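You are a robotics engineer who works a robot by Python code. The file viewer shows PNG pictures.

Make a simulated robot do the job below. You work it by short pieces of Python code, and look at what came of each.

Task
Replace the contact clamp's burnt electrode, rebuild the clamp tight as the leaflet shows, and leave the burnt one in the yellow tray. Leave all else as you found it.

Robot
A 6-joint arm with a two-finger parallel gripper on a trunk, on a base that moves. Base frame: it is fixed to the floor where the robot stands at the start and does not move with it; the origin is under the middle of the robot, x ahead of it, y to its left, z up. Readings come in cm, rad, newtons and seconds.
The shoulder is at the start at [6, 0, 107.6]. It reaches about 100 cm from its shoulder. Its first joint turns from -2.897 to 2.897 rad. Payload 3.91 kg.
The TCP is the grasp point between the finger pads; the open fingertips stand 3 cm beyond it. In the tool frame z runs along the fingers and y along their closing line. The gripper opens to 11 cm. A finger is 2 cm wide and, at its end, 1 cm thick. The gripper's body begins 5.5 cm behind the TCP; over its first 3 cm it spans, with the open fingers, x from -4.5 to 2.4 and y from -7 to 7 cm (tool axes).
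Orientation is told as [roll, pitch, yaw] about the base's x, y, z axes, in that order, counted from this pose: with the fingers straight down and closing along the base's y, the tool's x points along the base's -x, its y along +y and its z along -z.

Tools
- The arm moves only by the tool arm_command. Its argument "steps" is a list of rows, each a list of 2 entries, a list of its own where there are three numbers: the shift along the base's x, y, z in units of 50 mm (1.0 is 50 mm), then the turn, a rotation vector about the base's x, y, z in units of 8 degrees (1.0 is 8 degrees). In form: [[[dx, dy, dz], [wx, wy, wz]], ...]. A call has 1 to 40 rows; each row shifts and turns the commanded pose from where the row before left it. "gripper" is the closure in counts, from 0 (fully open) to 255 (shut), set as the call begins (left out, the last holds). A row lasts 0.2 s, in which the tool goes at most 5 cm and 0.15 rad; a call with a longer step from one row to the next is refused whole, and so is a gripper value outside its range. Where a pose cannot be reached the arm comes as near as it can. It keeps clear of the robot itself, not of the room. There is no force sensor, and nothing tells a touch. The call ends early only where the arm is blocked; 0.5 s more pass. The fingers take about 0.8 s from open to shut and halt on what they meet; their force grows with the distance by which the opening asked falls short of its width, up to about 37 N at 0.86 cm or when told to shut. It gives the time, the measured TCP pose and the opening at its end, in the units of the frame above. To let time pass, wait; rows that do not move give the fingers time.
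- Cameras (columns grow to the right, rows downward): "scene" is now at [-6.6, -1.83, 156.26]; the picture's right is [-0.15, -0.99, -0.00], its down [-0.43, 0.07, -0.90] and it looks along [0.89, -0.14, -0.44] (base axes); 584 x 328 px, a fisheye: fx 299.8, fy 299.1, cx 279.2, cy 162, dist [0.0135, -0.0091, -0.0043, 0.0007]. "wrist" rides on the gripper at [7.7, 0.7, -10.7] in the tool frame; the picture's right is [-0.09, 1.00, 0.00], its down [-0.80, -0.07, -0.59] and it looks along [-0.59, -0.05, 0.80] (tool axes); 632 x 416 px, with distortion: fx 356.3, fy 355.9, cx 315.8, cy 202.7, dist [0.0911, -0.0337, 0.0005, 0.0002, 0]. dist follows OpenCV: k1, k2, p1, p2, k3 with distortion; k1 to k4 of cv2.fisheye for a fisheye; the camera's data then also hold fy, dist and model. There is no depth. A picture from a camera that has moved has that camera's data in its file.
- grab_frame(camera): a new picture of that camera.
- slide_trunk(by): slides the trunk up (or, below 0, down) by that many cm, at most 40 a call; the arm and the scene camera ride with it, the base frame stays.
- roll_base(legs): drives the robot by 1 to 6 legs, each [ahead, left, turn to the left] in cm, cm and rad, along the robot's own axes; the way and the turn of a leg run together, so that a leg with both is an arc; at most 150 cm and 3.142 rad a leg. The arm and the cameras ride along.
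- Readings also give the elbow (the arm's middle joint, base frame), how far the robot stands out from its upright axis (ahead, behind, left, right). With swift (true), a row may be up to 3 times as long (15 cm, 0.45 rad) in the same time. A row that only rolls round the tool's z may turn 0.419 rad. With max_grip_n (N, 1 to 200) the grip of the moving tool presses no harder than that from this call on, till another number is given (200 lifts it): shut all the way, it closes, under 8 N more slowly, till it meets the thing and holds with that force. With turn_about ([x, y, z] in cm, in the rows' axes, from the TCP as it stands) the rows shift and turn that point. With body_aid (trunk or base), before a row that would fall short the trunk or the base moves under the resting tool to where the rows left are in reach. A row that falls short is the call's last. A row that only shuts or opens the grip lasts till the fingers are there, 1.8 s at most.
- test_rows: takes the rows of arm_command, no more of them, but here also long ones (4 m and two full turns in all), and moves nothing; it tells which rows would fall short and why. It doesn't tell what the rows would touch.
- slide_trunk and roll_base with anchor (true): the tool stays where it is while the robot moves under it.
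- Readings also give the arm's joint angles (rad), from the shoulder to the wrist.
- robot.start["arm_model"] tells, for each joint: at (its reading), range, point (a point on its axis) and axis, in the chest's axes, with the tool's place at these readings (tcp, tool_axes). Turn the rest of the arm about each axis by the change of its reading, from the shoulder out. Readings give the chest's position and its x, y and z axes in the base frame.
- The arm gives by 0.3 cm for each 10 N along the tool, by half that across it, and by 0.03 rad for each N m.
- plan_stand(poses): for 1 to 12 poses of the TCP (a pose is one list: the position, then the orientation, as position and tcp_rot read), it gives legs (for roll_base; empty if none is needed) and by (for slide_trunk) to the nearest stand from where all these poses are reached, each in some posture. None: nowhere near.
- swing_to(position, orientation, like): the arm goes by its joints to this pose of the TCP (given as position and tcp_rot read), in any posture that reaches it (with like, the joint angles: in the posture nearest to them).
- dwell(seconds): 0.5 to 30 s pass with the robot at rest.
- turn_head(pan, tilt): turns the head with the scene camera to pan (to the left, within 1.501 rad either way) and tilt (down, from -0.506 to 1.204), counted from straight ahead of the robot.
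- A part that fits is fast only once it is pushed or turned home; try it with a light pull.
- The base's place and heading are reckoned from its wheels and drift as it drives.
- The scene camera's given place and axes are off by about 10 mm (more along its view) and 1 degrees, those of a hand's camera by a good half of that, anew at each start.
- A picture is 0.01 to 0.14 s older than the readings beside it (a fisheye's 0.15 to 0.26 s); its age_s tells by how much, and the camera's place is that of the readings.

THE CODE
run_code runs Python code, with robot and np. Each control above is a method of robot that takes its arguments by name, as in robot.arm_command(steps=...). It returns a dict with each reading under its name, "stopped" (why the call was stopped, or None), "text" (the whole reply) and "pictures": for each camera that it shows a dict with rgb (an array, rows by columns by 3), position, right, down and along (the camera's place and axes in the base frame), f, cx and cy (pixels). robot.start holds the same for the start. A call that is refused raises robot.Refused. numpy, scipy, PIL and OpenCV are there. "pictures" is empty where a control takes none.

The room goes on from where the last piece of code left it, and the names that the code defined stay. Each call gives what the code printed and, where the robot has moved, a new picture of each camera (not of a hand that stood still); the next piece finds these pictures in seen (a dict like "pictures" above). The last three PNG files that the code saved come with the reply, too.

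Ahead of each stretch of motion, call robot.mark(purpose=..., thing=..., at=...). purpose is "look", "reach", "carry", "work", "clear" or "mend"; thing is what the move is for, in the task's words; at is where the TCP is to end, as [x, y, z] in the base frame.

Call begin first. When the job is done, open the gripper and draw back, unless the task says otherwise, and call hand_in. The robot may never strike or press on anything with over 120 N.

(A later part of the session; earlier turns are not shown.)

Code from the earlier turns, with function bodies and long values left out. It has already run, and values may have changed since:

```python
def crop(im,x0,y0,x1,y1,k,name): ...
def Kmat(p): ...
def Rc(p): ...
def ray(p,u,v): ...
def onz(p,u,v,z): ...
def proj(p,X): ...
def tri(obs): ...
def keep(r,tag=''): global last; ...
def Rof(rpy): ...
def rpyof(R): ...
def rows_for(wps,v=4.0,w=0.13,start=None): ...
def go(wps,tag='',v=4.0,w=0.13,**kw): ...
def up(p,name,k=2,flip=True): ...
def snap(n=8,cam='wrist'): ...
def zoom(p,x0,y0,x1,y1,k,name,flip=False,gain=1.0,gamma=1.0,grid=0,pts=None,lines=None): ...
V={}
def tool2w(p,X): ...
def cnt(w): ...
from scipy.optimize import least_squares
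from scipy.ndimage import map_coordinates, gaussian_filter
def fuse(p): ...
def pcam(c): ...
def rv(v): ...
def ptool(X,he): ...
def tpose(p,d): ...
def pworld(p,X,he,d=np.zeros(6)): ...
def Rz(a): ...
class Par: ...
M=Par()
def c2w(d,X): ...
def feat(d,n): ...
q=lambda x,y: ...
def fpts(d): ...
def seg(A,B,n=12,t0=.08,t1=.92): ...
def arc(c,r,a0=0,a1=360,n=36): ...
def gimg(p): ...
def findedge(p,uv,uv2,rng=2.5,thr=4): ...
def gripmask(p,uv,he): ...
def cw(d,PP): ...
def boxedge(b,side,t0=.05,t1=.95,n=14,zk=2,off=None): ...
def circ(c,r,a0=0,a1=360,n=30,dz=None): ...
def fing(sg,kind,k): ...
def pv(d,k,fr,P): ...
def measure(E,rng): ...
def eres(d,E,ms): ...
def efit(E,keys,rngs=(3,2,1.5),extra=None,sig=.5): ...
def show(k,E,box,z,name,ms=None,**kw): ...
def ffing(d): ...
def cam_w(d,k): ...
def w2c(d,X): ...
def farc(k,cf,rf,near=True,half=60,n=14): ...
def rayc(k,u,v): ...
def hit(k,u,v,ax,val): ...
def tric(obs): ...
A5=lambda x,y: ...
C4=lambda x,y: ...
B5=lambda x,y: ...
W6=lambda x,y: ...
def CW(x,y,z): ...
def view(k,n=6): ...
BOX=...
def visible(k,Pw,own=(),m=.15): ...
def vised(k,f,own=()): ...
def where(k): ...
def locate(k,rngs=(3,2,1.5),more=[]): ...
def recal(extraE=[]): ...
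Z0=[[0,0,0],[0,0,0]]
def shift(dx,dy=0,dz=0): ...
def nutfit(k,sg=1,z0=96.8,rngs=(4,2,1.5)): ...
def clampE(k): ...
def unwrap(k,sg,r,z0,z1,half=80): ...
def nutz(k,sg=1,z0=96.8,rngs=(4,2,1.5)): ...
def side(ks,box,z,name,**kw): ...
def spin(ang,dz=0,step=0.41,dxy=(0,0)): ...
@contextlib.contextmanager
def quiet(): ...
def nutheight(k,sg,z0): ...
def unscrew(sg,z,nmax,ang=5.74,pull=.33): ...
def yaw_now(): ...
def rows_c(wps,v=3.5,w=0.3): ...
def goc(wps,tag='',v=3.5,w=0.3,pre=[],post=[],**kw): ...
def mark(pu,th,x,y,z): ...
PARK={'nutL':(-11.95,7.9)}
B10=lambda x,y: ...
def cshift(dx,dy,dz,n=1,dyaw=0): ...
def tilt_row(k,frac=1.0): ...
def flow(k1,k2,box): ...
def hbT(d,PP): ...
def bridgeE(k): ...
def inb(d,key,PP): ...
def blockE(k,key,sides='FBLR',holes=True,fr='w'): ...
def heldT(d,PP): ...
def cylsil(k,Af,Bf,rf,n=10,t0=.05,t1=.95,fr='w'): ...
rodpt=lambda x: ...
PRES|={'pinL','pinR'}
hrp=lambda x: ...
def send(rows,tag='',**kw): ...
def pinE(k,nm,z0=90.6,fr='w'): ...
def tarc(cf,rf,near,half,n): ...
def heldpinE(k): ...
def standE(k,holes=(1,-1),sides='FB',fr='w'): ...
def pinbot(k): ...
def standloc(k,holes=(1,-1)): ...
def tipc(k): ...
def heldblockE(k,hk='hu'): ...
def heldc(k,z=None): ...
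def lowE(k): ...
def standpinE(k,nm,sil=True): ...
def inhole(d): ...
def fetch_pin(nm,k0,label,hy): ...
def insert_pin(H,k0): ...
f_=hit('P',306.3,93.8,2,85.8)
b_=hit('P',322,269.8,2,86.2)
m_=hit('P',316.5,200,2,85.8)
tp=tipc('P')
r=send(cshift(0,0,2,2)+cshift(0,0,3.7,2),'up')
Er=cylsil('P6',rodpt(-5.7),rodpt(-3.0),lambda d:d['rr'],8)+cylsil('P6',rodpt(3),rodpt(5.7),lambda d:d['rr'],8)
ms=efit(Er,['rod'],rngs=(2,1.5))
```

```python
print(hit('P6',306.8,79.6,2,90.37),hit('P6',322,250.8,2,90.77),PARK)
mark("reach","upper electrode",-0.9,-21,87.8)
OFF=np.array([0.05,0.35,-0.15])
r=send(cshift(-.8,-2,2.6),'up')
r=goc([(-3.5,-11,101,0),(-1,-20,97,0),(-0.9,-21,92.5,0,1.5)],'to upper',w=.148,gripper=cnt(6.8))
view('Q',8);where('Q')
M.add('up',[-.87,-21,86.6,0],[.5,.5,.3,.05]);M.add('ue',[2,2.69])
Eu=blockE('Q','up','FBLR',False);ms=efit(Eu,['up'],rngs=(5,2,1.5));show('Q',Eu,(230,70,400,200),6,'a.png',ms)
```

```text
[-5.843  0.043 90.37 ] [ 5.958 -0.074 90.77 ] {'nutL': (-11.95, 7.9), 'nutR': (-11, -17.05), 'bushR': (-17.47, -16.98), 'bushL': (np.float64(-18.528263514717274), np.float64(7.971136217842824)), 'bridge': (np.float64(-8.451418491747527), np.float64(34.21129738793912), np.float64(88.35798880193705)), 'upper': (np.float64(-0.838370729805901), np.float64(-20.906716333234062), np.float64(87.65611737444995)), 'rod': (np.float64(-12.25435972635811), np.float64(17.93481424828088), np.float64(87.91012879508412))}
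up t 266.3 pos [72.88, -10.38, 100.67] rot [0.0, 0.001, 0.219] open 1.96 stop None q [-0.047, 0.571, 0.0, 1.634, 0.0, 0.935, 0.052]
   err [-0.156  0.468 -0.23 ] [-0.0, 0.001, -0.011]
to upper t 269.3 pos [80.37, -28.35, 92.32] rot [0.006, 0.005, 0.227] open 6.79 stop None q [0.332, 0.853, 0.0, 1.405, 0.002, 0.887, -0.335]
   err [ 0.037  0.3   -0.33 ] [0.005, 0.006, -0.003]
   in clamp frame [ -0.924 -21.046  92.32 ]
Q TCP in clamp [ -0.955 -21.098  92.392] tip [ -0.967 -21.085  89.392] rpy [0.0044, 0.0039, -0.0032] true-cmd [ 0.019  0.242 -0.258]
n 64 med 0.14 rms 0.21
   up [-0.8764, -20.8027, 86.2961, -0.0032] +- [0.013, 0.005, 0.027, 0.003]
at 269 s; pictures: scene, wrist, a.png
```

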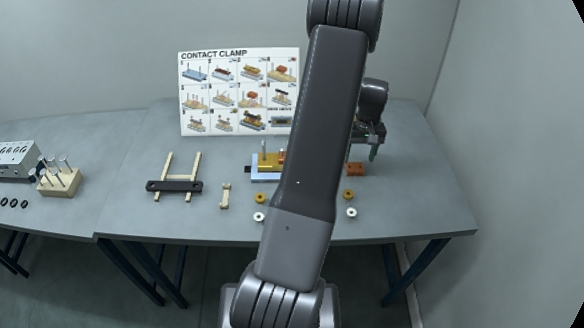

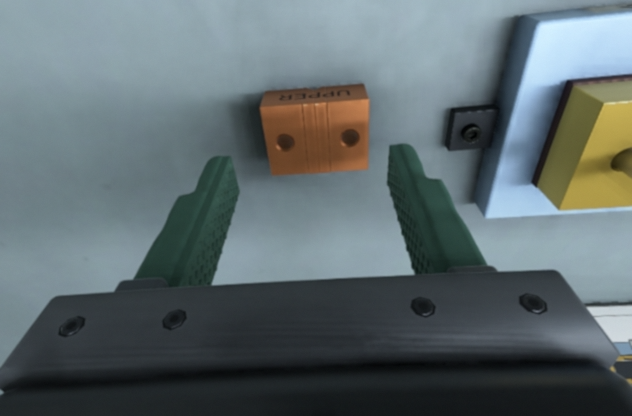

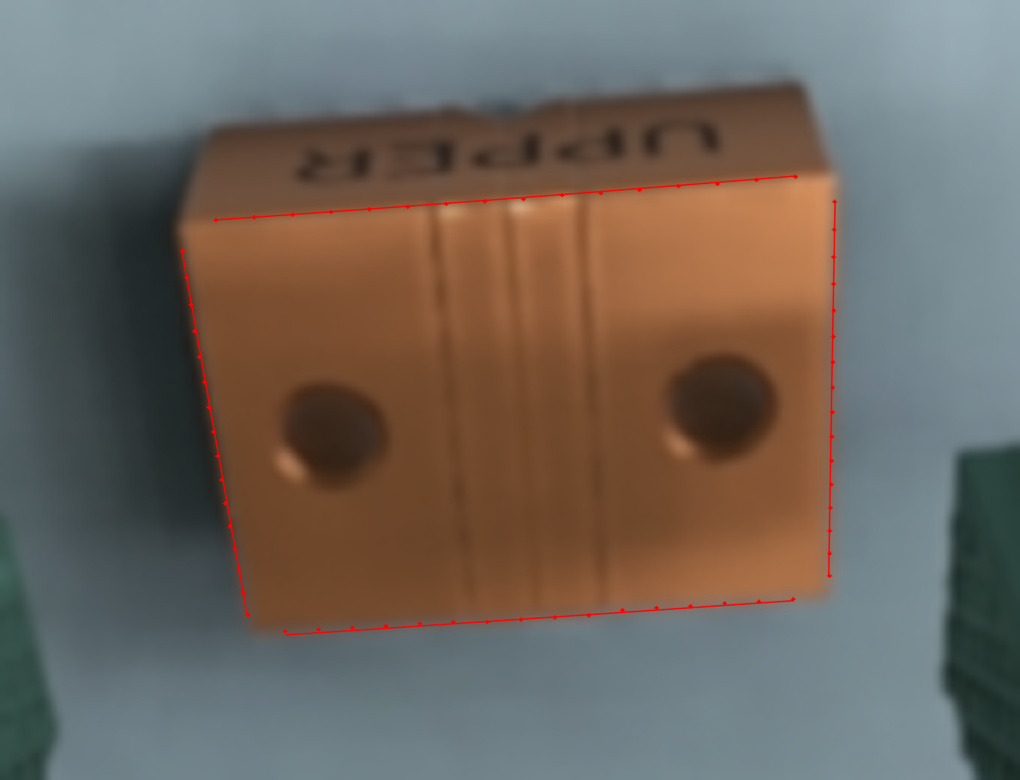

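```python
tp=tipc('Q');u_=M.v['up']
r=send(cshift(u_[0]-tp[0]-.02,u_[1]-tp[1]-.05,-1.5)+cshift(0,0,84.6-tp[2]+1.5,4),'upper in')
view('Q2',4);efit(blockE('Q2','up','FBLR',False),['dQ2'],rngs=(5,2,1.5));where('Q2')
tp=tipc('Q2');assert abs(tp[0]-u_[0])<.3 and abs(tp[1]-u_[1])<.35
r=send([Z0],'grip',gripper=255)
view('Q3',4);assert abs(r['opening']-5.38)<.1
mark("carry","upper electrode",0.05,0,94.1)
OFF=np.array([0.03,0.25,-0.1])
r=goc([(-0.9,-20.8,92,0,2.2),(-1,-16,101,0),(0,-1.5,101.5,0),(0.05,0.03,100,0,2),(0.05,0.03,96.9,0,1.3)],'over pins',w=.148)
BOX['held']=([-2,-2.7,93.2],[2,2.7,95.8]);PRES.add('held')
view('Q4',10);locate('Q4');PRES.discard('held')
for k,z0 in(('u2',1.1),('u3',1.1),('v',1.1),('Q4',1.25)):
    M.add('he_',[0,0,z0,0,0],[.3,.1,.3,.01,.003]);M.add('hu',2.4,.3)
    print(k);ms=efit(heldblockE(k,'hu'),['he_','hu'],rngs=(4,2,1.5))
show('Q4',heldblockE('Q4','hu'),(220,70,400,245),6,'a.png',ms);side(['u2','u3','Q4'],(230,100,390,245),4,'b.png',gamma=.8)
```

```text
upper in t 270.7 pos [80.31, -28.12, 87.84] rot [0.006, 0.005, 0.227] open 6.79 stop None q [0.325, 0.93, 0.0, 1.415, 0.002, 0.799, -0.33]
   err [-0.038  0.288 -0.018] [0.005, 0.006, -0.003]
n 64 med 0.15 rms 0.22
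   dQ2 [0.0303, 0.0861, 0.0657, 0.0004, -0.0016, 0.0013] +- [0.011, 0.006, 0.016, 0.002, 0.002, 0.002]
Q2 TCP in clamp [ -0.85  -20.751  87.93 ] tip [ -0.859 -20.74   84.93 ] rpy [0.0038, 0.0028, -0.002] true-cmd [0.026 0.361 0.072]
grip t 271.8 pos [80.36, -27.97, 87.9] rot [-0.001, 0.002, 0.229] open 5.39 stop None q [0.321, 0.929, 0.0, 1.419, -0.003, 0.792, -0.321]
   err [0.012 0.438 0.042] [-0.001, 0.002, -0.001]
over pins t 275.8 pos [76.33, -7.56, 96.82] rot [0.001, 0.002, 0.228] open 5.39 stop None q [-0.084, 0.703, 0.0, 1.539, 0.0, 0.901, 0.08]
   err [-0.159  0.296 -0.18 ] [0.001, 0.002, -0.002]
   in clamp frame [-0.124  0.118 96.82 ]
n 107 med 0.12 rms 0.21
   dQ4 [-0.0604, -0.0126, -0.0167, 0.0001, -0.0005, 0.0007] +- [0.008, 0.008, 0.007, 0.001, 0.001, 0.001]
Q4 TCP in clamp [-0.148  0.102 96.762] tip [-0.15   0.104 93.762] rpy [0.0005, 0.0007, -0.002] true-cmd [-0.18   0.275 -0.238]
u2
n 60 med 0.09 rms 0.23
   he_ [-0.055, -0.0086, 1.2208, -0.0044, 0.0] +- [0.017, 0.006, 0.02, 0.002, 0.003]
   hu 2.3491 +- 0.024
u3
n 58 med 0.14 rms 0.18
   he_ [-0.0819, -0.0049, 1.2504, -0.0035, -0.0002] +- [0.015, 0.005, 0.018, 0.002, 0.003]
   hu 2.343 +- 0.023
v
n 56 med 0.1 rms 0.41
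   he_ [-0.0697, -0.0122, 1.2286, -0.0044, -0.0003] +- [0.015, 0.006, 0.019, 0.002, 0.003]
   hu 2.573 +- 0.026
Q4
n 22 med 0.46 rms 0.68
   he_ [0.0427, -0.0199, 1.1204, 0.0023, 0.0001] +- [0.021, 0.011, 0.205, 0.006, 0.003]
   hu 2.0794 +- 0.206
at 276 s; pictures: scene, wrist, a.png, b.png
```

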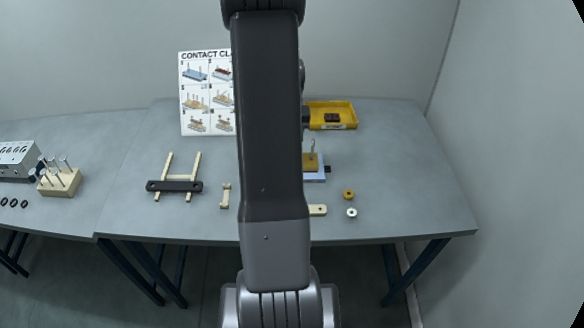

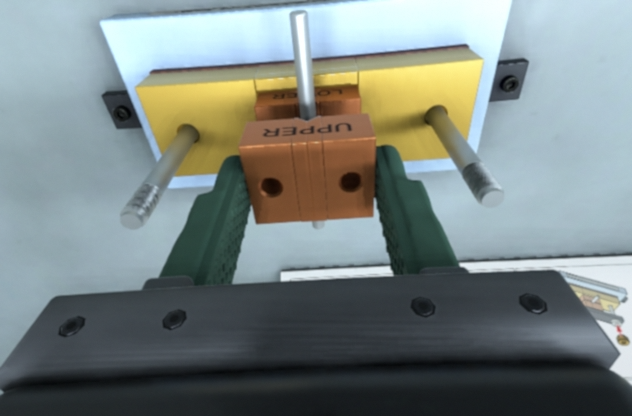

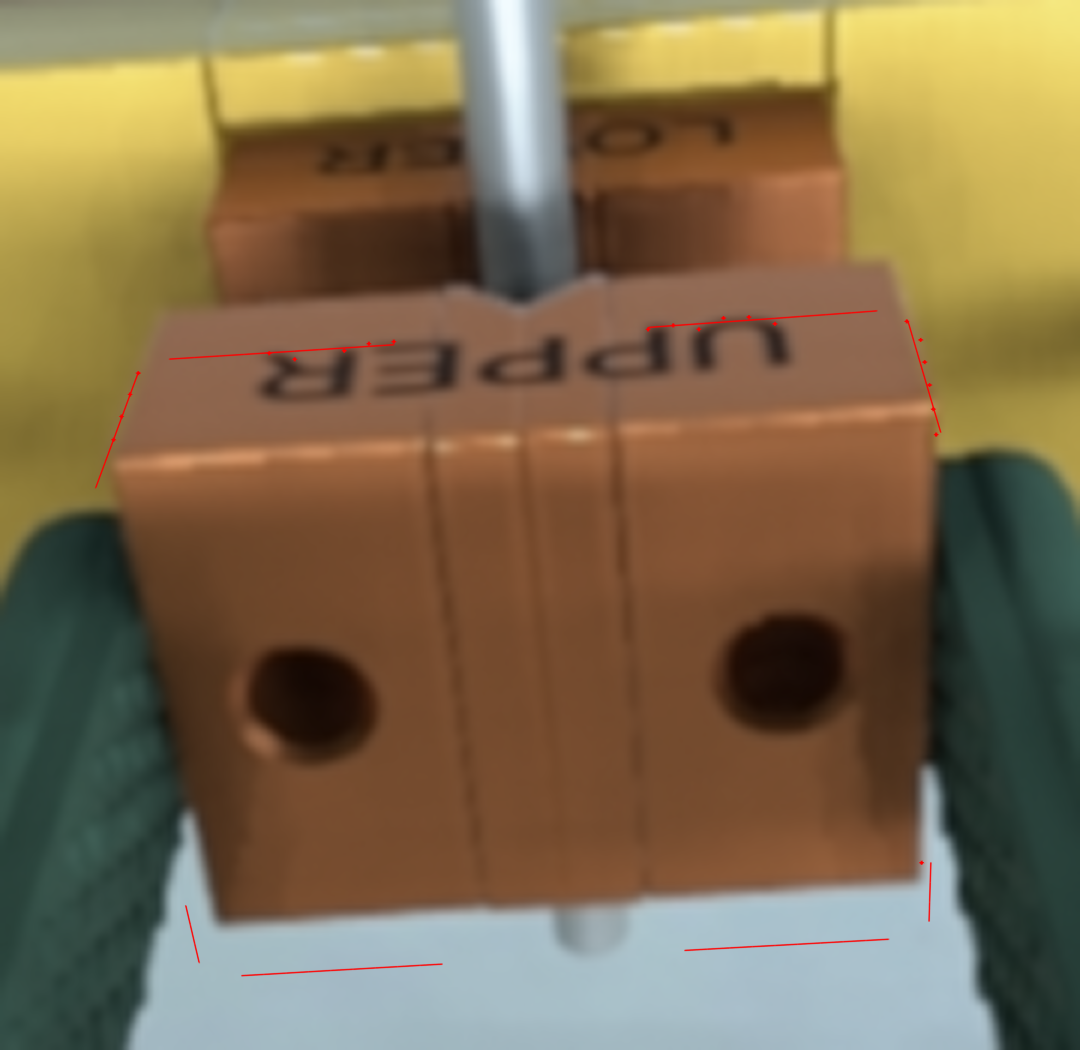

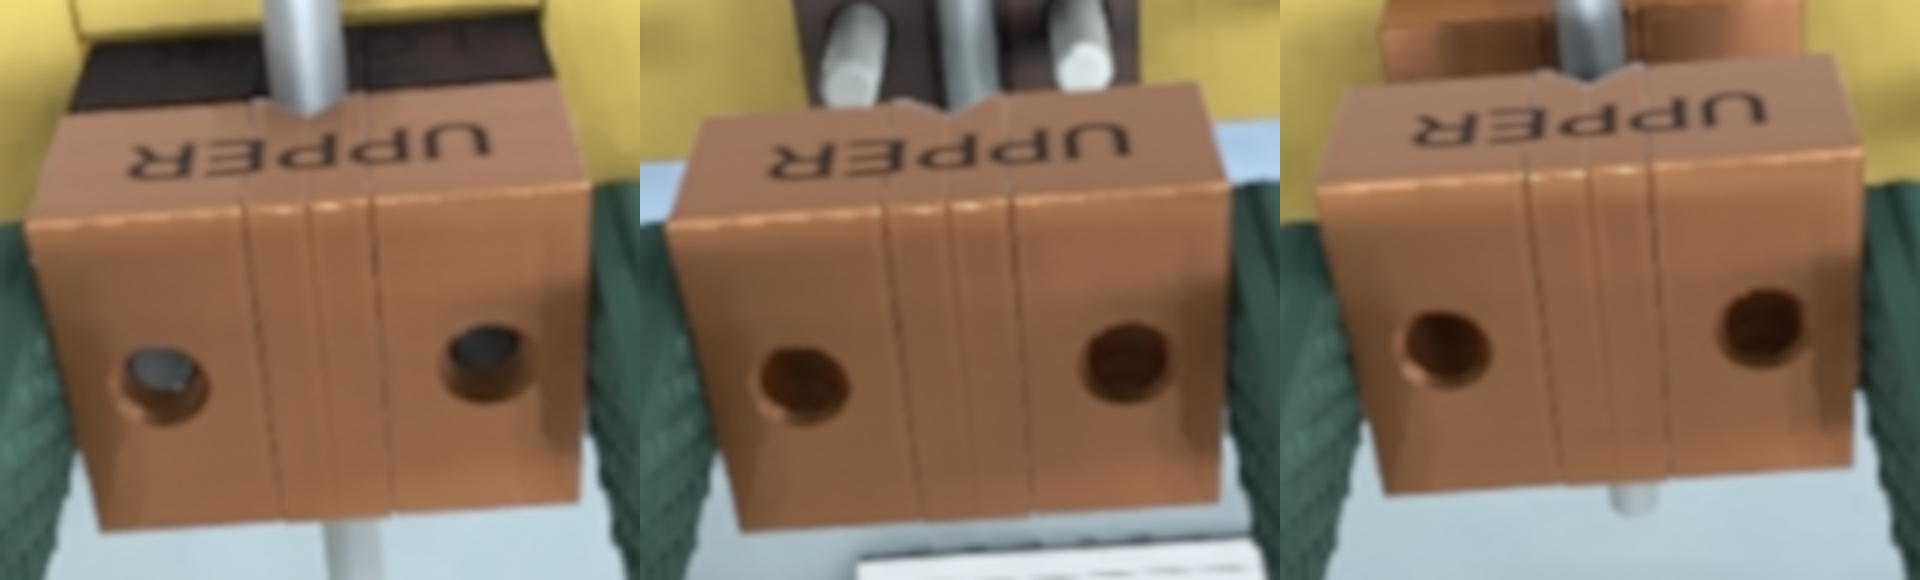

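```python
M.add('he_',[0,0,1.65,0,0],[.3,.1,.3,.01,.003]);M.add('hu',2.345,.02)
ms=efit(heldblockE('Q4','hu'),['he_','hu'],rngs=(4,2,1.5))
show('Q4',heldblockE('Q4','hu'),(220,70,400,245),6,'a.png',ms)
def pmatch(k1,k2,P,x0):
    f=lambda k,P:np.stack([map_coordinates(g,ptool(P,M.v['he'])[:,::-1].T,order=3) for g in gimg(V[k])],-1)
    def nrm(a):
        a=a.reshape(len(P_parts),-1,3).mean(-1) if False else a.mean(-1);return (a-a.mean())/a.std()
    A=[nrm(f(k1,p)) for p in P]
    def res(x): return np.concatenate([nrm(f(k2,p@Rz(x[3]).T+x[:3]))-a for p,a in zip(P,A)])
    o=least_squares(res,x0,diff_step=None,x_scale=[.1,.1,.1,.02],loss='soft_l1',f_scale=.5);return o.x,np.std(o.fun)
P_parts=0
g=lambda a,b,n:np.linspace(a,b,n)
def patch(xs,ys,zs): return np.array([[x,y,z] for x in xs for y in ys for z in zs])
Pp=[patch([1.945],g(-2.0,-.5,30),g(1.7,3.2,16)),patch([1.945],g(.5,2.0,30),g(1.7,3.2,16)),patch(g(-.8,.7,22),g(.95,2.45,22),[1.22]),patch(g(-.8,.7,22),g(-2.45,-.95,22),[1.22])]
print(pmatch('u2','Q4',Pp,[0.05,0,.43,0]),pmatch('u3','Q4',Pp,[0.05,0,.43,0]))
print(heldc('Q4',2.345))
```

```text
n 57 med 0.07 rms 0.23
   he_ [0.0513, -0.0134, 1.7338, -0.0033, -0.0001] +- [0.014, 0.006, 0.019, 0.002, 0.003]
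   hu 2.3392 +- 0.016
(array([ 0.102, -0.003,  0.521,  0.003]), np.float64(0.26986596733590906)) (array([0.111, 0.001, 0.505, 0.001]), np.float64(0.10650117164560291))
[-0.202  0.091 92.683]
at 276 s; pictures: a.png
```

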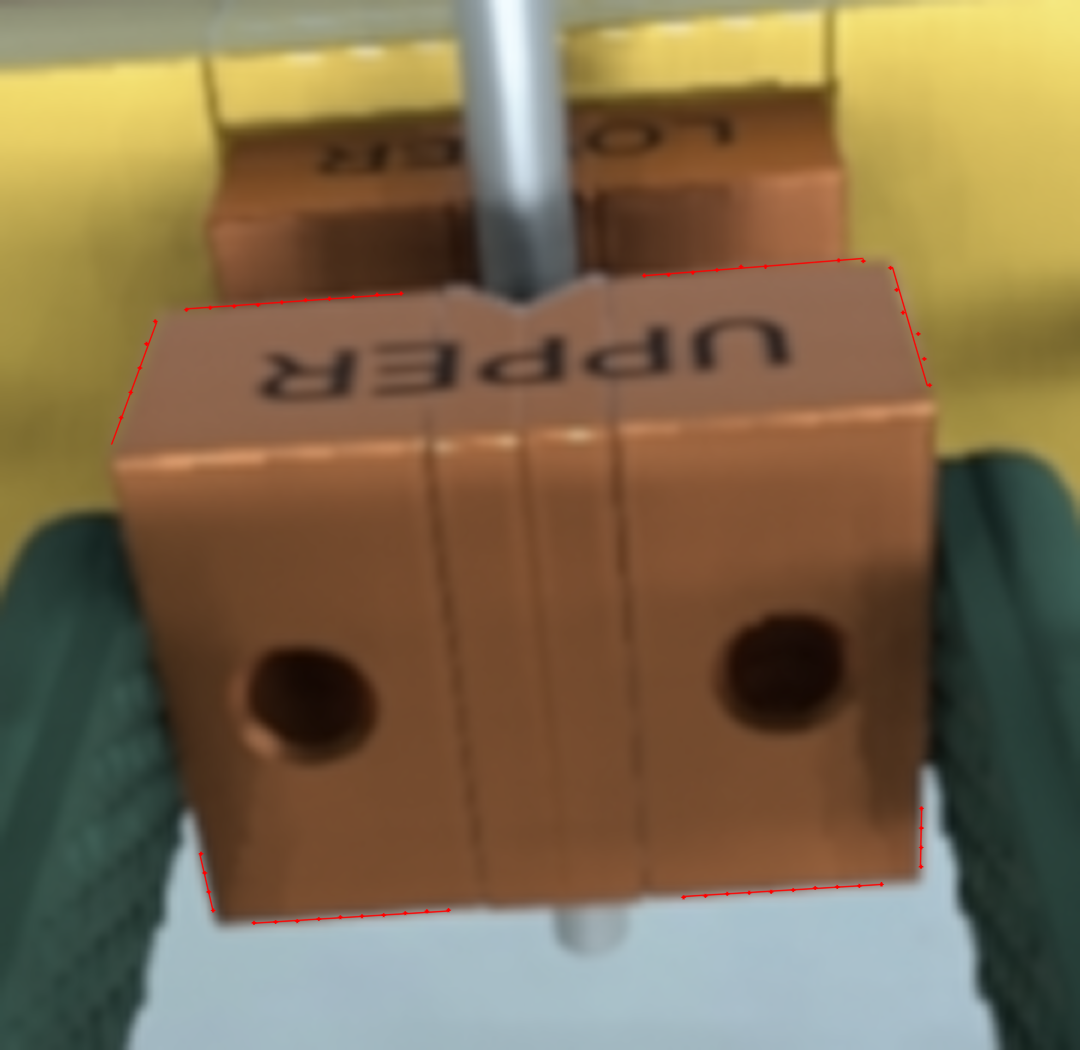

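```python
r=send(cshift(.26,-.05,0.02)+[Z0],'align')
PRES.add('held');view('R',6);locate('R');tp=tipc('R');e=np.array([.135,.055])-tp[:2];print(e)
if np.linalg.norm(e)<.13:
    r=send(cshift(e[0]*.7,e[1]*.7,-.05)+cshift(0,0,-.65,3),'enter')
    view('R2',6);locate('R2')
PRES.discard('held')
```

```text
align t 276.5 pos [76.62, -7.57, 96.89] rot [0.001, 0.002, 0.228] open 5.39 stop None q [-0.084, 0.707, 0.0, 1.531, 0.0, 0.906, 0.08]
   err [-0.134  0.275 -0.13 ] [0.001, 0.002, -0.002]
n 103 med 0.11 rms 0.29
   dR [-0.0501, 0.0216, -0.0037, 0.0002, -0.0001, 0.0009] +- [0.008, 0.008, 0.007, 0.001, 0.001, 0.001]
R TCP in clamp [ 0.117  0.103 96.828] tip [ 0.112  0.106 93.828] rpy [0.0011, 0.0014, -0.0019] true-cmd [-0.186  0.325 -0.192]
[ 0.023 -0.051]
enter t 277.6 pos [76.58, -7.53, 96.15] rot [0.001, 0.004, 0.228] open 5.39 stop None q [-0.082, 0.717, 0.0, 1.534, 0.0, 0.892, 0.079]
   err [-0.197  0.346 -0.17 ] [0.0, 0.004, -0.002]
n 109 med 0.15 rms 0.27
   dR2 [-0.0413, -0.0247, -0.0036, -0.0003, -0.001, 0.0015] +- [0.007, 0.007, 0.006, 0.001, 0.001, 0.001]
R2 TCP in clamp [ 0.11   0.017 96.148] tip [ 0.104  0.019 93.148] rpy [0.0006, 0.0019, -0.0019] true-cmd [-0.197  0.272 -0.172]
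at 278 s; pictures: scene, wrist
```

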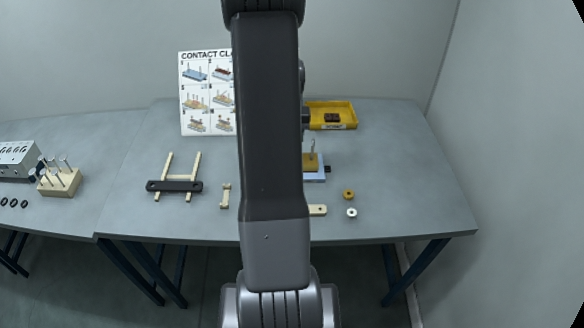

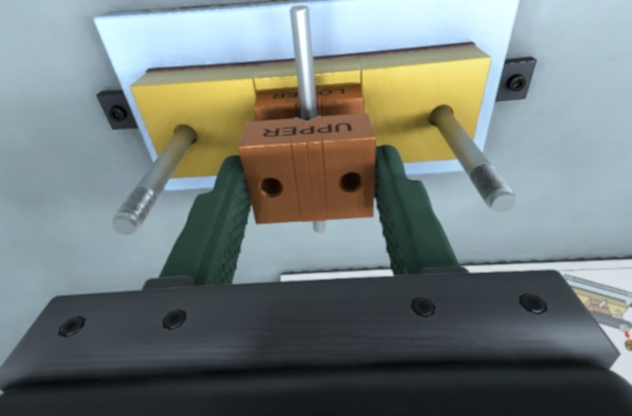

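```python
r=send(cshift(0,0,-1.8,6),'seat')
PRES.add('upper');view('R3',8);locate('R3')
side(['u2','R3'],(220,60,400,245),4,'b.png',gamma=.8)
```

```text
seat t 279.0 pos [76.59, -7.56, 94.45] rot [0.001, 0.002, 0.229] open 5.39 stop None q [-0.082, 0.747, 0.0, 1.541, 0.0, 0.853, 0.079]
   err [-0.187  0.316 -0.07 ] [0.001, 0.002, -0.001]
n 111 med 0.11 rms 0.26
   dR3 [-0.0098, -0.0419, 0.0397, 0.0, -0.0003, -0.0] +- [0.005, 0.006, 0.005, 0.001, 0.001, 0.001]
R3 TCP in clamp [ 0.132  0.032 94.536] tip [ 0.131  0.033 91.536] rpy [0.0002, 0.0002, -0.0013] true-cmd [-0.179  0.292  0.016]
at 279 s; pictures: scene, wrist, b.png
```

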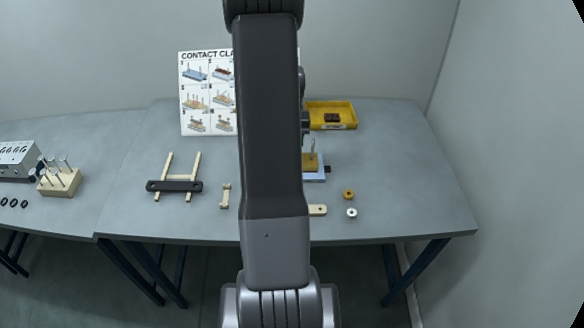

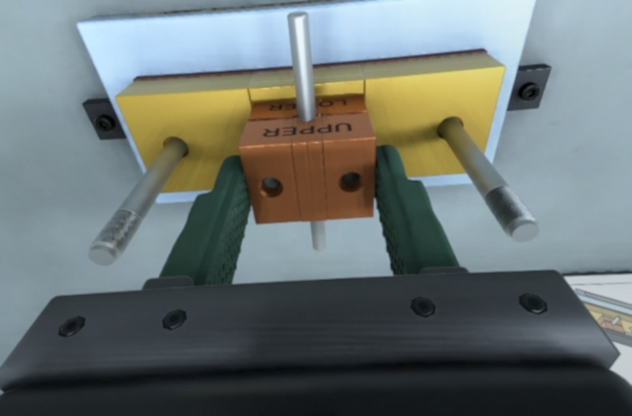

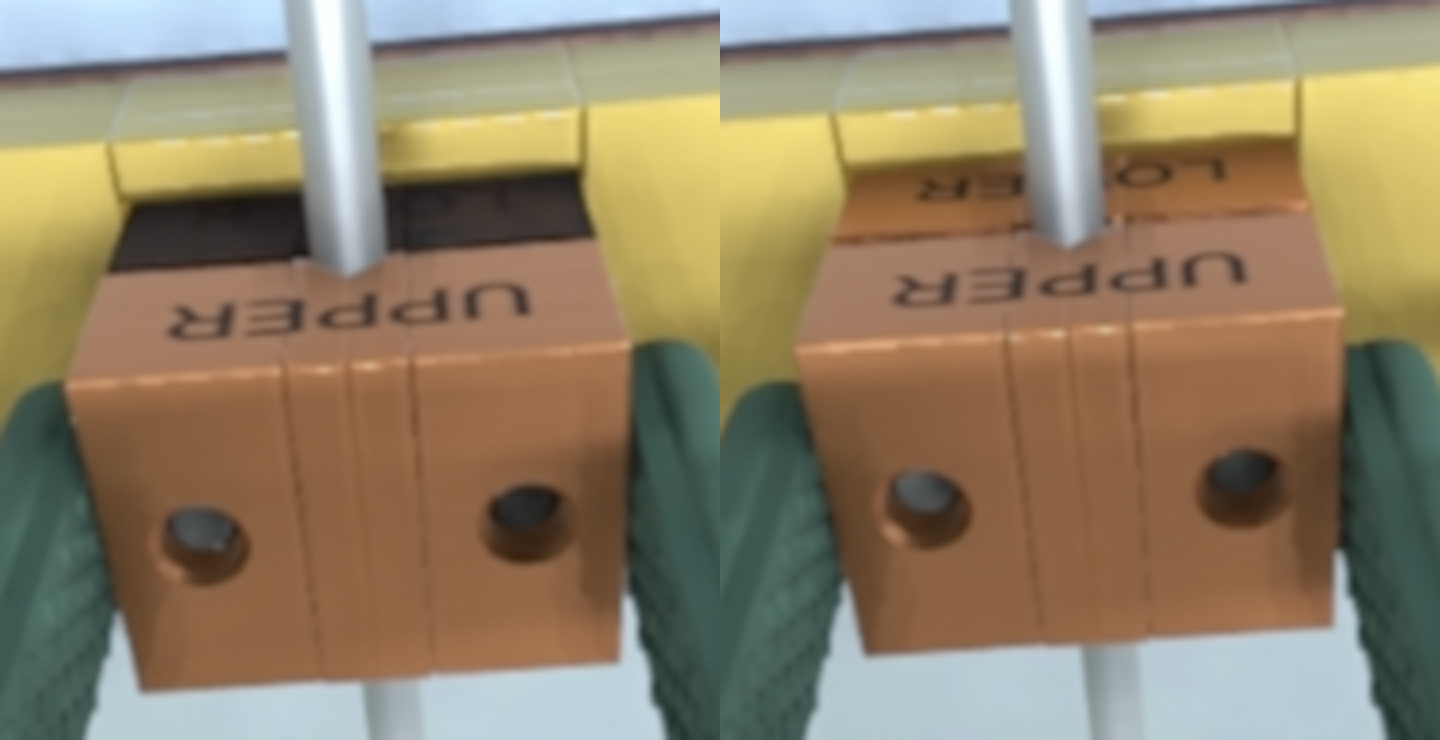

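```python
mark("clear","upper electrode",0,0,100.5)
r=send([Z0],'release',gripper=cnt(6.6))
r=send(cshift(0,0,2.2,2)+cshift(0,0,3.9,2),'up')
view('S',6);locate('S')
M.add('up',[0,0,92.93,0],[.1,.1,.3,.02]);efit(blockE('S','up','FBLR',False),['up'],rngs=(3,1.5))
mark("reach","bridge",-8.45,34.2,88.6)
OFF=np.array([-0.05,0.4,-0.1])
r=goc([(-2,10,102,0.5),(-7.5,30,98,1.3),(-8.45,34.2,92.5,np.pi/2,1.5)],'to bridge',w=.148,gripper=cnt(5.2))
view('T',8);where('T')
M.add('hb',[0,0,6.1,0,0],[.5,.5,.15,.03,.005])
def bridgeE2(k):
    return [(k,'t',lambda d,sg=sg:hbT(d,seg([7,sg*1.8,0],[-7,sg*1.8,0],24))) for sg in(1,-1)]+[(k,'t',lambda d:hbT(d,seg([-9,1.1,0],[-9,-1.1,0],6))),(k,'t',lambda d:hbT(d,arc([-7,0,0],.9,-60,60,8)))]
ms=efit(bridgeE2('T'),['hb'],rngs=(7,3,1.5));show('T',bridgeE2('T'),(220,0,420,290),4,'a.png',ms,gamma=.7)
```

```text
release t 279.8 pos [76.63, -7.56, 94.35] rot [0.002, 0.003, 0.225] open 6.59 stop None q [-0.082, 0.75, 0.0, 1.541, 0.0, 0.852, 0.082]
   err [-0.147  0.316 -0.17 ] [0.001, 0.003, -0.005]
up t 281.1 pos [76.79, -7.39, 100.57] rot [0.002, 0.003, 0.223] open 6.59 stop None q [-0.086, 0.651, 0.0, 1.494, 0.0, 0.998, 0.086]
   err [ 0.013  0.486 -0.05 ] [0.001, 0.003, -0.007]
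n 95 med 0.08 rms 0.15
   dS [-0.0602, 0.0178, 0.0231, -0.0003, 0.0, 0.0008] +- [0.012, 0.011, 0.01, 0.001, 0.001, 0.001]
S TCP in clamp [  0.313   0.184 100.572] tip [ 0.306  0.185 97.572] rpy [0.0001, 0.0025, -0.0053] true-cmd [-0.037  0.481 -0.048]
n 64 med 0.21 rms 0.34
   up [0.1066, 0.0228, 92.7376, 0.0006] +- [0.015, 0.007, 0.035, 0.003]
to bridge t 285.4 pos [60.22, 23.59, 92.46] rot [-0.003, 0.0, 1.79] open 5.18 stop None q [-0.785, 0.808, 0.0, 1.499, -0.002, 0.831, -0.78]
   err [-0.292  0.259 -0.14 ] [0.001, -0.003, -0.011]
   in clamp frame [-8.717 34.118 92.46 ]
T TCP in clamp [-8.683 34.138 92.478] tip [-8.678 34.138 89.478] rpy [-0.0015, 0.0001, 1.5599] true-cmd [-0.262  0.287 -0.122]
n 62 med 0.18 rms 0.41
   hb [-0.0657, -0.3108, 6.0614, -0.0059, 0.0013] +- [0.048, 0.005, 0.038, 0.001, 0.004]
at 285 s; pictures: scene, wrist, a.png
```

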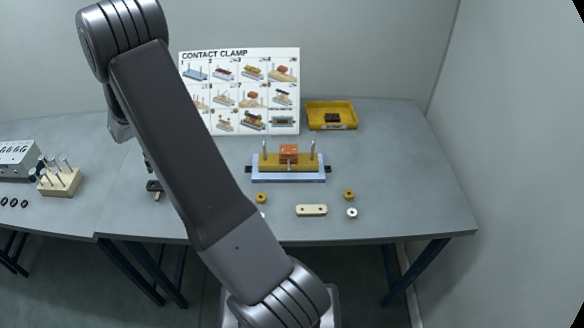

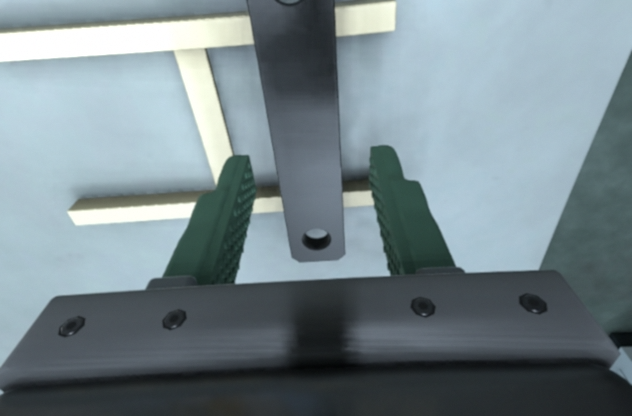

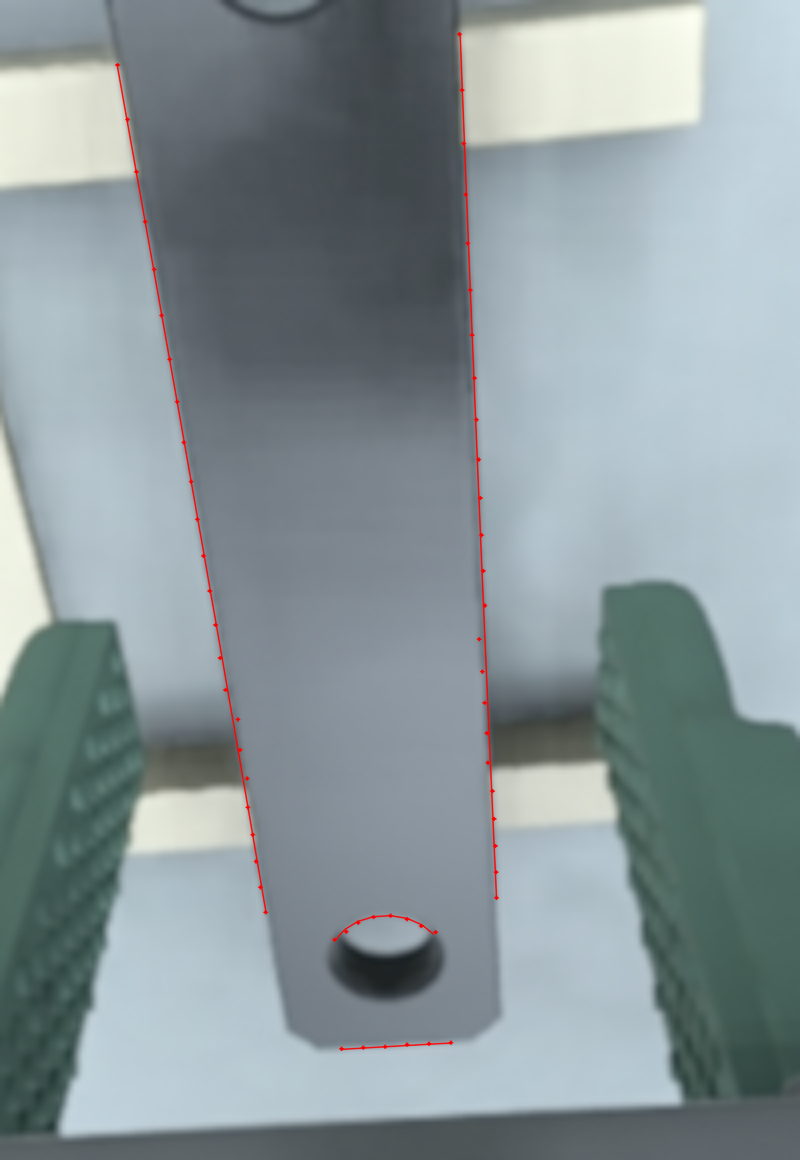

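```python
r=send(cshift(.29,.04,-1.2,1,.007)+cshift(0,0,-2.65,3),'bridge in')
view('T2',4);where('T2')
M.add('hb',[0,0,2.22,0,0],[.5,.5,.3,.02,.005]);M.add('rbh',.83,.01)
ms=efit(bridgeE('T2')[:5],['hb'],rngs=(5,2,1.5))
```

```text
bridge in t 286.6 pos [60.59, 23.57, 88.51] rot [0.001, -0.001, 1.798] open 5.18 stop None q [-0.782, 0.885, 0.0, 1.499, -0.002, 0.756, -0.792]
   err [-0.195  0.134 -0.24 ] [0.001, 0.001, -0.01]
T2 TCP in clamp [-8.423 34.087 88.538] tip [-8.422 34.087 85.538] rpy [-0.0004, -0.0, 1.5689] true-cmd [-0.272  0.191 -0.212]
n 56 med 0.13 rms 0.25
   hb [-0.0365, -0.0055, 2.1353, 0.003, -0.0003] +- [0.007, 0.004, 0.026, 0.001, 0.004]
at 287 s; pictures: scene, wrist
```

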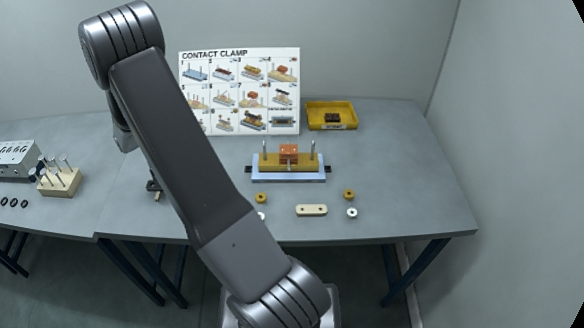

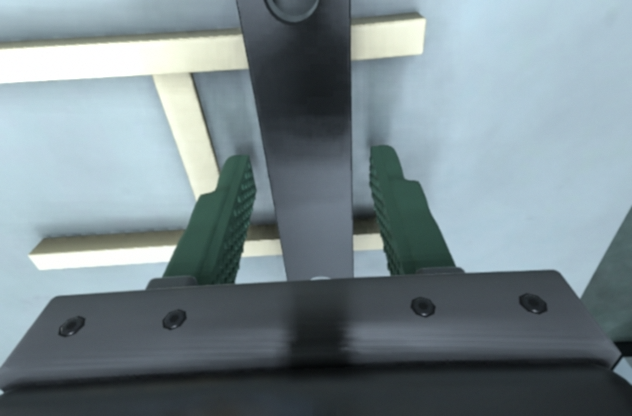

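```python
r=send(cshift(0,0,.1)+[Z0,Z0,Z0,Z0],'grip',gripper=255)
view('T3',4);assert abs(r['opening']-3.58)<.1
mark("carry","bridge",0,0,96.2)
OFF=np.array([-0.05,0.25,-0.2])
r=goc([(-8.4,34.1,92,np.pi/2,1.8),(-6,24,101.5,np.pi/2),(0,2,102,np.pi/2),(0,0,100.6,np.pi/2,1.0)],'over studs',w=.148)
BOX['held']=([-1.8,-9,97.3],[1.8,9,98.4]);PRES.add('held')
view('U',10);E_,ms0=locate('U');PRES.discard('held')
M.add('hb',[0,0,2.22,0,0],[.5,.5,.3,.02,.005])
ms=efit(bridgeE('U')[:5],['hb'],rngs=(3,2,1.5))
def bridgec(k):
    t,R=tpose(V[k],M.v['d'+k]);P=hbT(M.v,[np.array([[7,0,0],[-7,0,0],[0,0,0.]])])[0];return w2c(M.v,t+P@R.T)
print(bridgec('U'));show('U',E_+bridgeE('U')[:5],(150,0,470,290),4,'a.png',ms0+ms,gamma=.8)
```

```text
grip t 287.8 pos [60.63, 23.72, 88.75] rot [0.001, 0.001, 1.798] open 3.57 stop None q [-0.782, 0.885, 0.0, 1.494, -0.003, 0.764, -0.792]
   err [-0.155  0.284 -0.1  ] [-0.001, 0.001, -0.01]
over studs t 292.3 pos [76.37, -7.66, 100.71] rot [-0.002, 0.001, 1.793] open 3.57 stop None q [-0.082, 0.637, 0.0, 1.513, -0.002, 0.986, -1.489]
   err [-0.157  0.236 -0.09 ] [-0.001, -0.002, -0.008]
   in clamp frame [ -0.107   0.011 100.71 ]
n 21 med 0.13 rms 0.28
   dU [0.0014, 0.0003, 0.0508, 0.0003, -0.0001, 0.0006] +- [0.029, 0.049, 0.032, 0.002, 0.002, 0.002]
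U TCP in clamp [ -0.155   0.031 100.717] tip [-0.148  0.029 97.717] rpy [-0.0025, 0.0005, 1.5649] true-cmd [-0.208  0.245 -0.083]
n 54 med 0.1 rms 0.16
   hb [0.0192, -0.0077, 2.3614, 0.0024, -0.0037] +- [0.007, 0.004, 0.026, 0.001, 0.004]
[[-0.199 -6.989 98.333]
 [-0.084  7.01  98.378]
 [-0.142  0.01  98.356]]
at 292 s; pictures: scene, wrist, a.png
```

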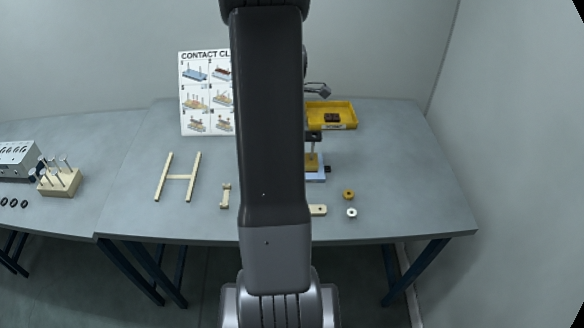

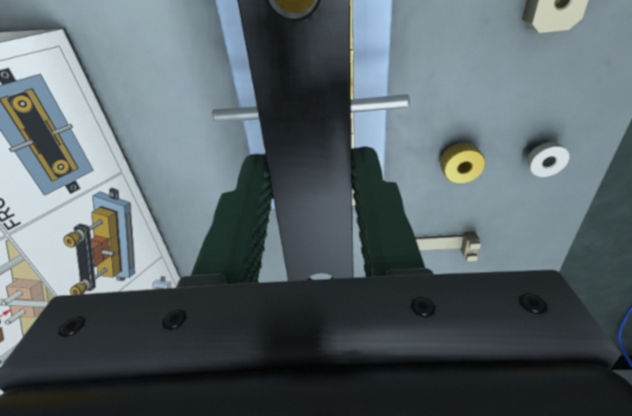

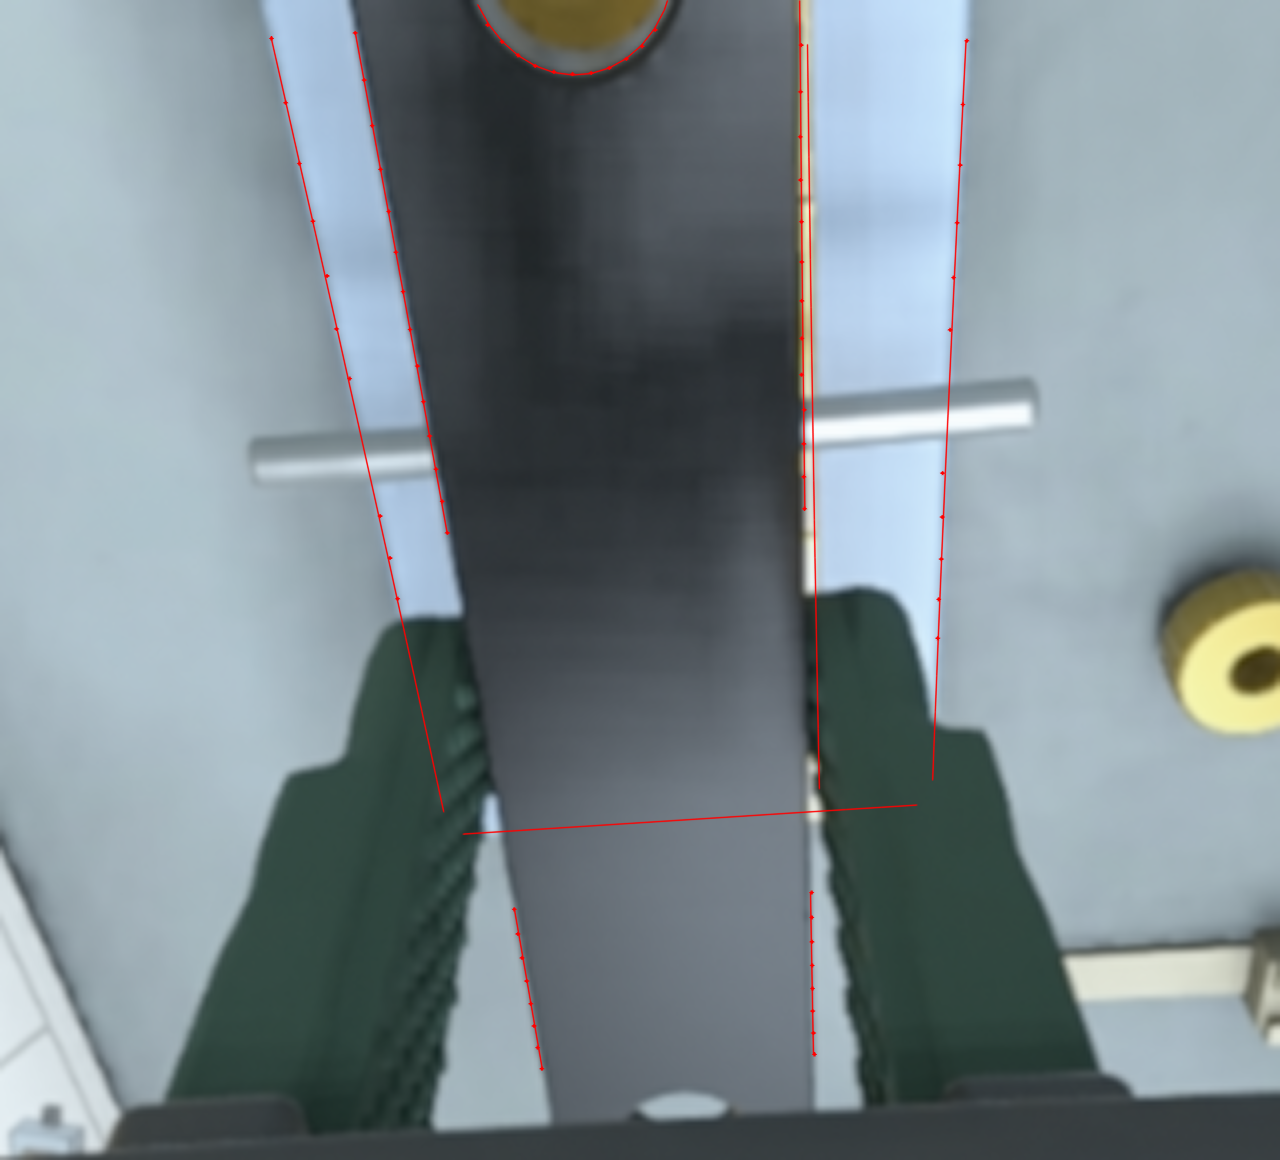

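```python
def rodE(k): return cylsil(k,rodpt(-5.6),rodpt(-3.2),lambda d:d['rr'],8)+cylsil(k,rodpt(3.2),rodpt(5.6),lambda d:d['rr'],8)
M.v['rod']=np.array([0.02,90.37,-0.002])
locate('U',more=rodE('U'));bc=bridgec('U');print(bc)
yawe=(bc[1,0]-bc[0,0])/14
r=send(cshift(-bc[2,0],-bc[2,1],-.3,1,yawe)+cshift(0,0,-1.0,3)+cshift(0,0,94.3-bc[2,2]+1.3,4),'bridge on')
BOX['held']=([-1.8,-9,93.2],[1.8,9,94.3]);PRES.add('held')
view('U2',10);E_,ms0=locate('U2',more=rodE('U2'));PRES.discard('held')
ms=efit(bridgeE('U2')[:4],['hb'],rngs=(2,1.5)) if False else None
print(bridgec('U2'));show('U2',E_+bridgeE('U2')[:5]+[('U2','w',lambda d:cw(d,arc([0,-7,96.6],.4)))],(150,0,470,290),4,'a.png',gamma=.8)
```

```text
n 37 med 0.2 rms 0.25
   dU [-0.0254, 0.0515, 0.0581, 0.0014, -0.0007, 0.0026] +- [0.027, 0.023, 0.031, 0.002, 0.002, 0.001]
U TCP in clamp [ -0.17    0.087 100.724] tip [-0.159  0.088 97.724] rpy [-0.0034, -0.0004, 1.5669] true-cmd [-0.235  0.296 -0.076]
[[-0.198 -6.931 98.334]
 [-0.11   7.068 98.392]
 [-0.154  0.068 98.363]]
bridge on t 294.3 pos [76.55, -7.7, 96.5] rot [0.0, -0.001, 1.802] open 3.57 stop None q [-0.08, 0.705, 0.0, 1.538, -0.002, 0.897, -1.496]
   err [-0.143  0.228 -0.237] [0.001, 0.0, -0.005]
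n 47 med 0.12 rms 0.48
   dU2 [-0.0112, -0.0519, 0.0901, -0.0002, 0.0014, 0.0007] +- [0.012, 0.018, 0.026, 0.002, 0.001, 0.001]
U2 TCP in clamp [-0.016 -0.074 96.663] tip [-0.023 -0.074 93.663] rpy [0.0023, -0.0001, 1.5714] true-cmd [-0.214  0.205 -0.074]
[[-0.026 -7.093 94.275]
 [-0.001  6.906 94.328]
 [-0.014 -0.093 94.301]]
at 294 s; pictures: scene, wrist, a.png
```

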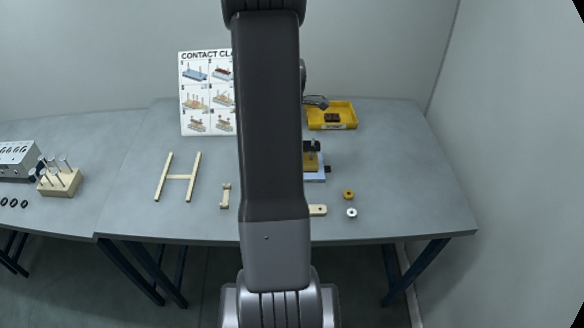

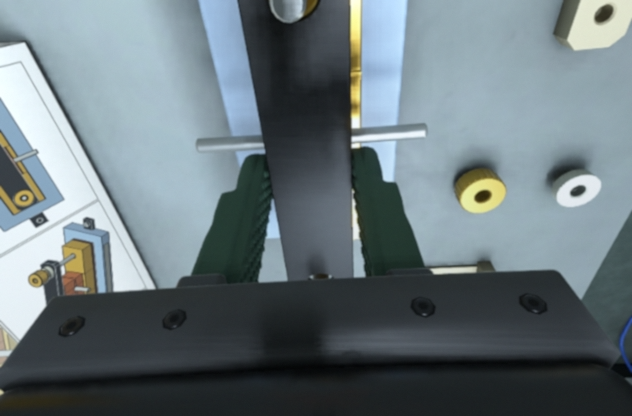

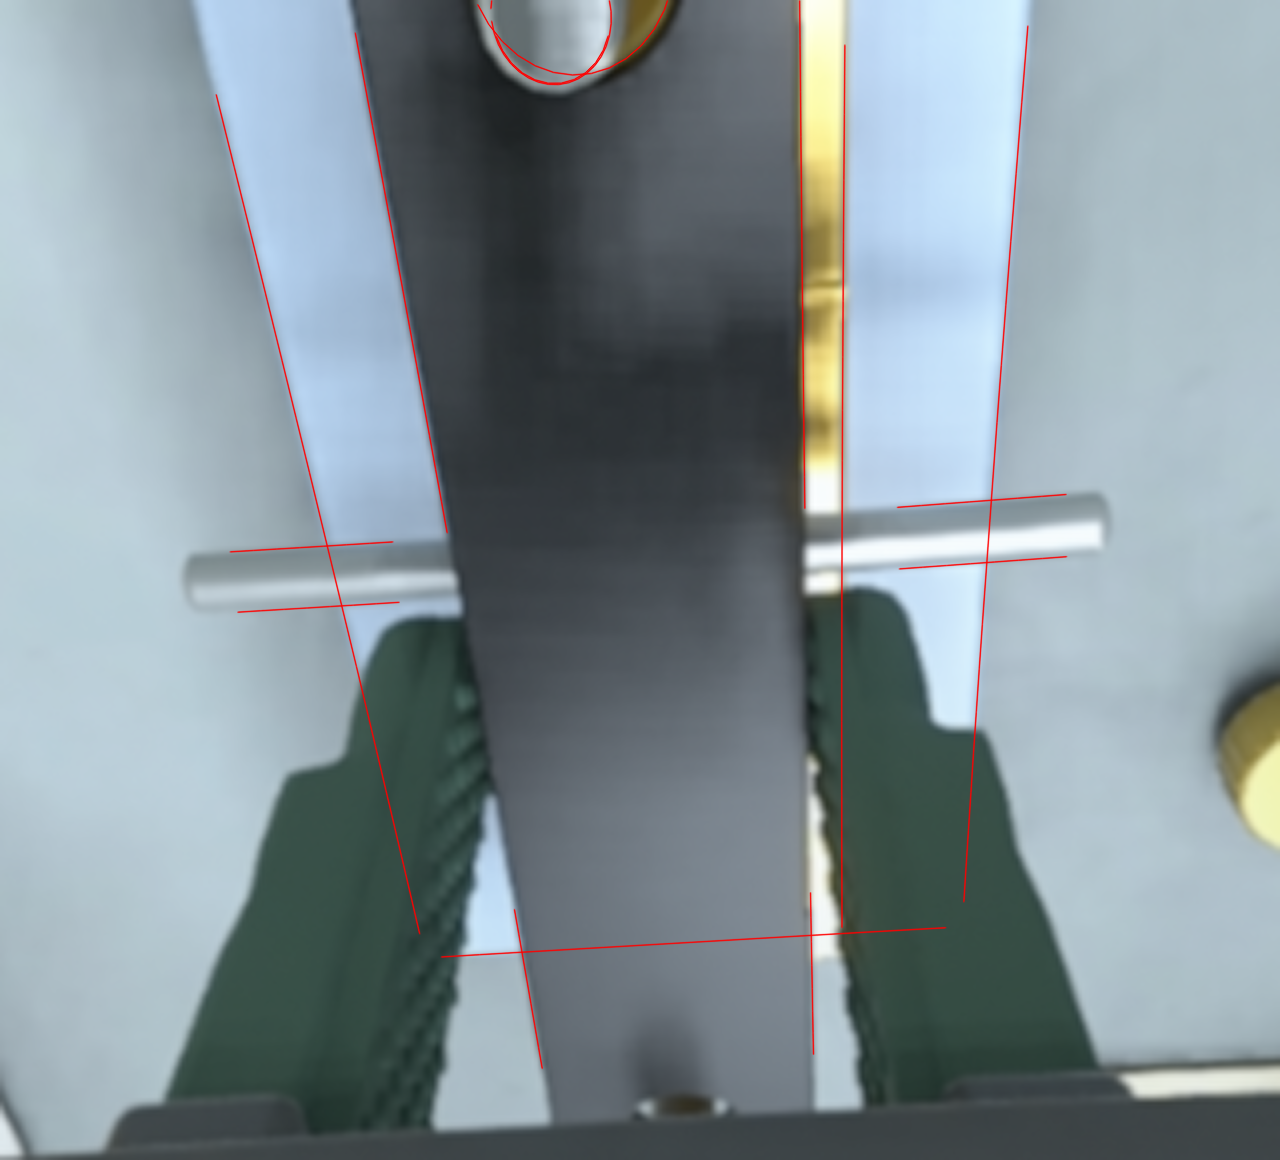

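```python
hbK=M.v['hb'].copy();rodK=M.v['rod'].copy()
M.v['rod']=np.array([-0.018,90.363,-0.002])
with quiet(): locate('q',more=rodE('q'))
M.add('hb',[0,0.08,2.0,0,0],[.5,.5,.3,.02,.005])
Eq=bridgeE('q')[:4]+[('q','t',lambda d:hbT(d,arc([7,0,0],.83,110,150,8)))]
efit(Eq,['hb'],rngs=(3,2,1.5));print('original',bridgec('q'))
M.v['hb']=hbK;M.v['rod']=rodK
r=send(cshift(.01,.07,-.05)+cshift(0,0,-.42,2),'bridge down')
PRES.add('held');view('U3',10);E_,ms0=locate('U3',more=rodE('U3'));PRES.discard('held');print(bridgec('U3'))
```

```text
n 51 med 0.14 rms 0.32
   hb [-0.1227, 0.0886, 1.9597, -0.0076, 0.0041] +- [0.014, 0.004, 0.025, 0.001, 0.004]
original [[-0.017 -6.856 94.013]
 [ 0.001  7.144 94.002]
 [-0.008  0.144 94.007]]
bridge down t 295.3 pos [76.53, -7.61, 96.34] rot [0.002, 0.001, 1.802] open 3.57 stop None q [-0.08, 0.714, 0.0, 1.536, -0.002, 0.892, -1.496]
   err [-0.156  0.248  0.073] [-0.001, 0.002, -0.005]
n 46 med 0.16 rms 0.49
   dU3 [-0.0095, -0.1262, 0.0189, -0.001, 0.0018, -0.0002] +- [0.011, 0.017, 0.025, 0.002, 0.001, 0.001]
U3 TCP in clamp [ 0.043 -0.065 96.3  ] tip [ 0.032 -0.068 93.3  ] rpy [0.0037, 0.0009, 1.571] true-cmd [-0.152  0.158  0.033]
[[ 0.028 -7.086 93.919]
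 [ 0.057  6.914 93.958]
 [ 0.042 -0.086 93.939]]
at 295 s; pictures: scene, wrist
```

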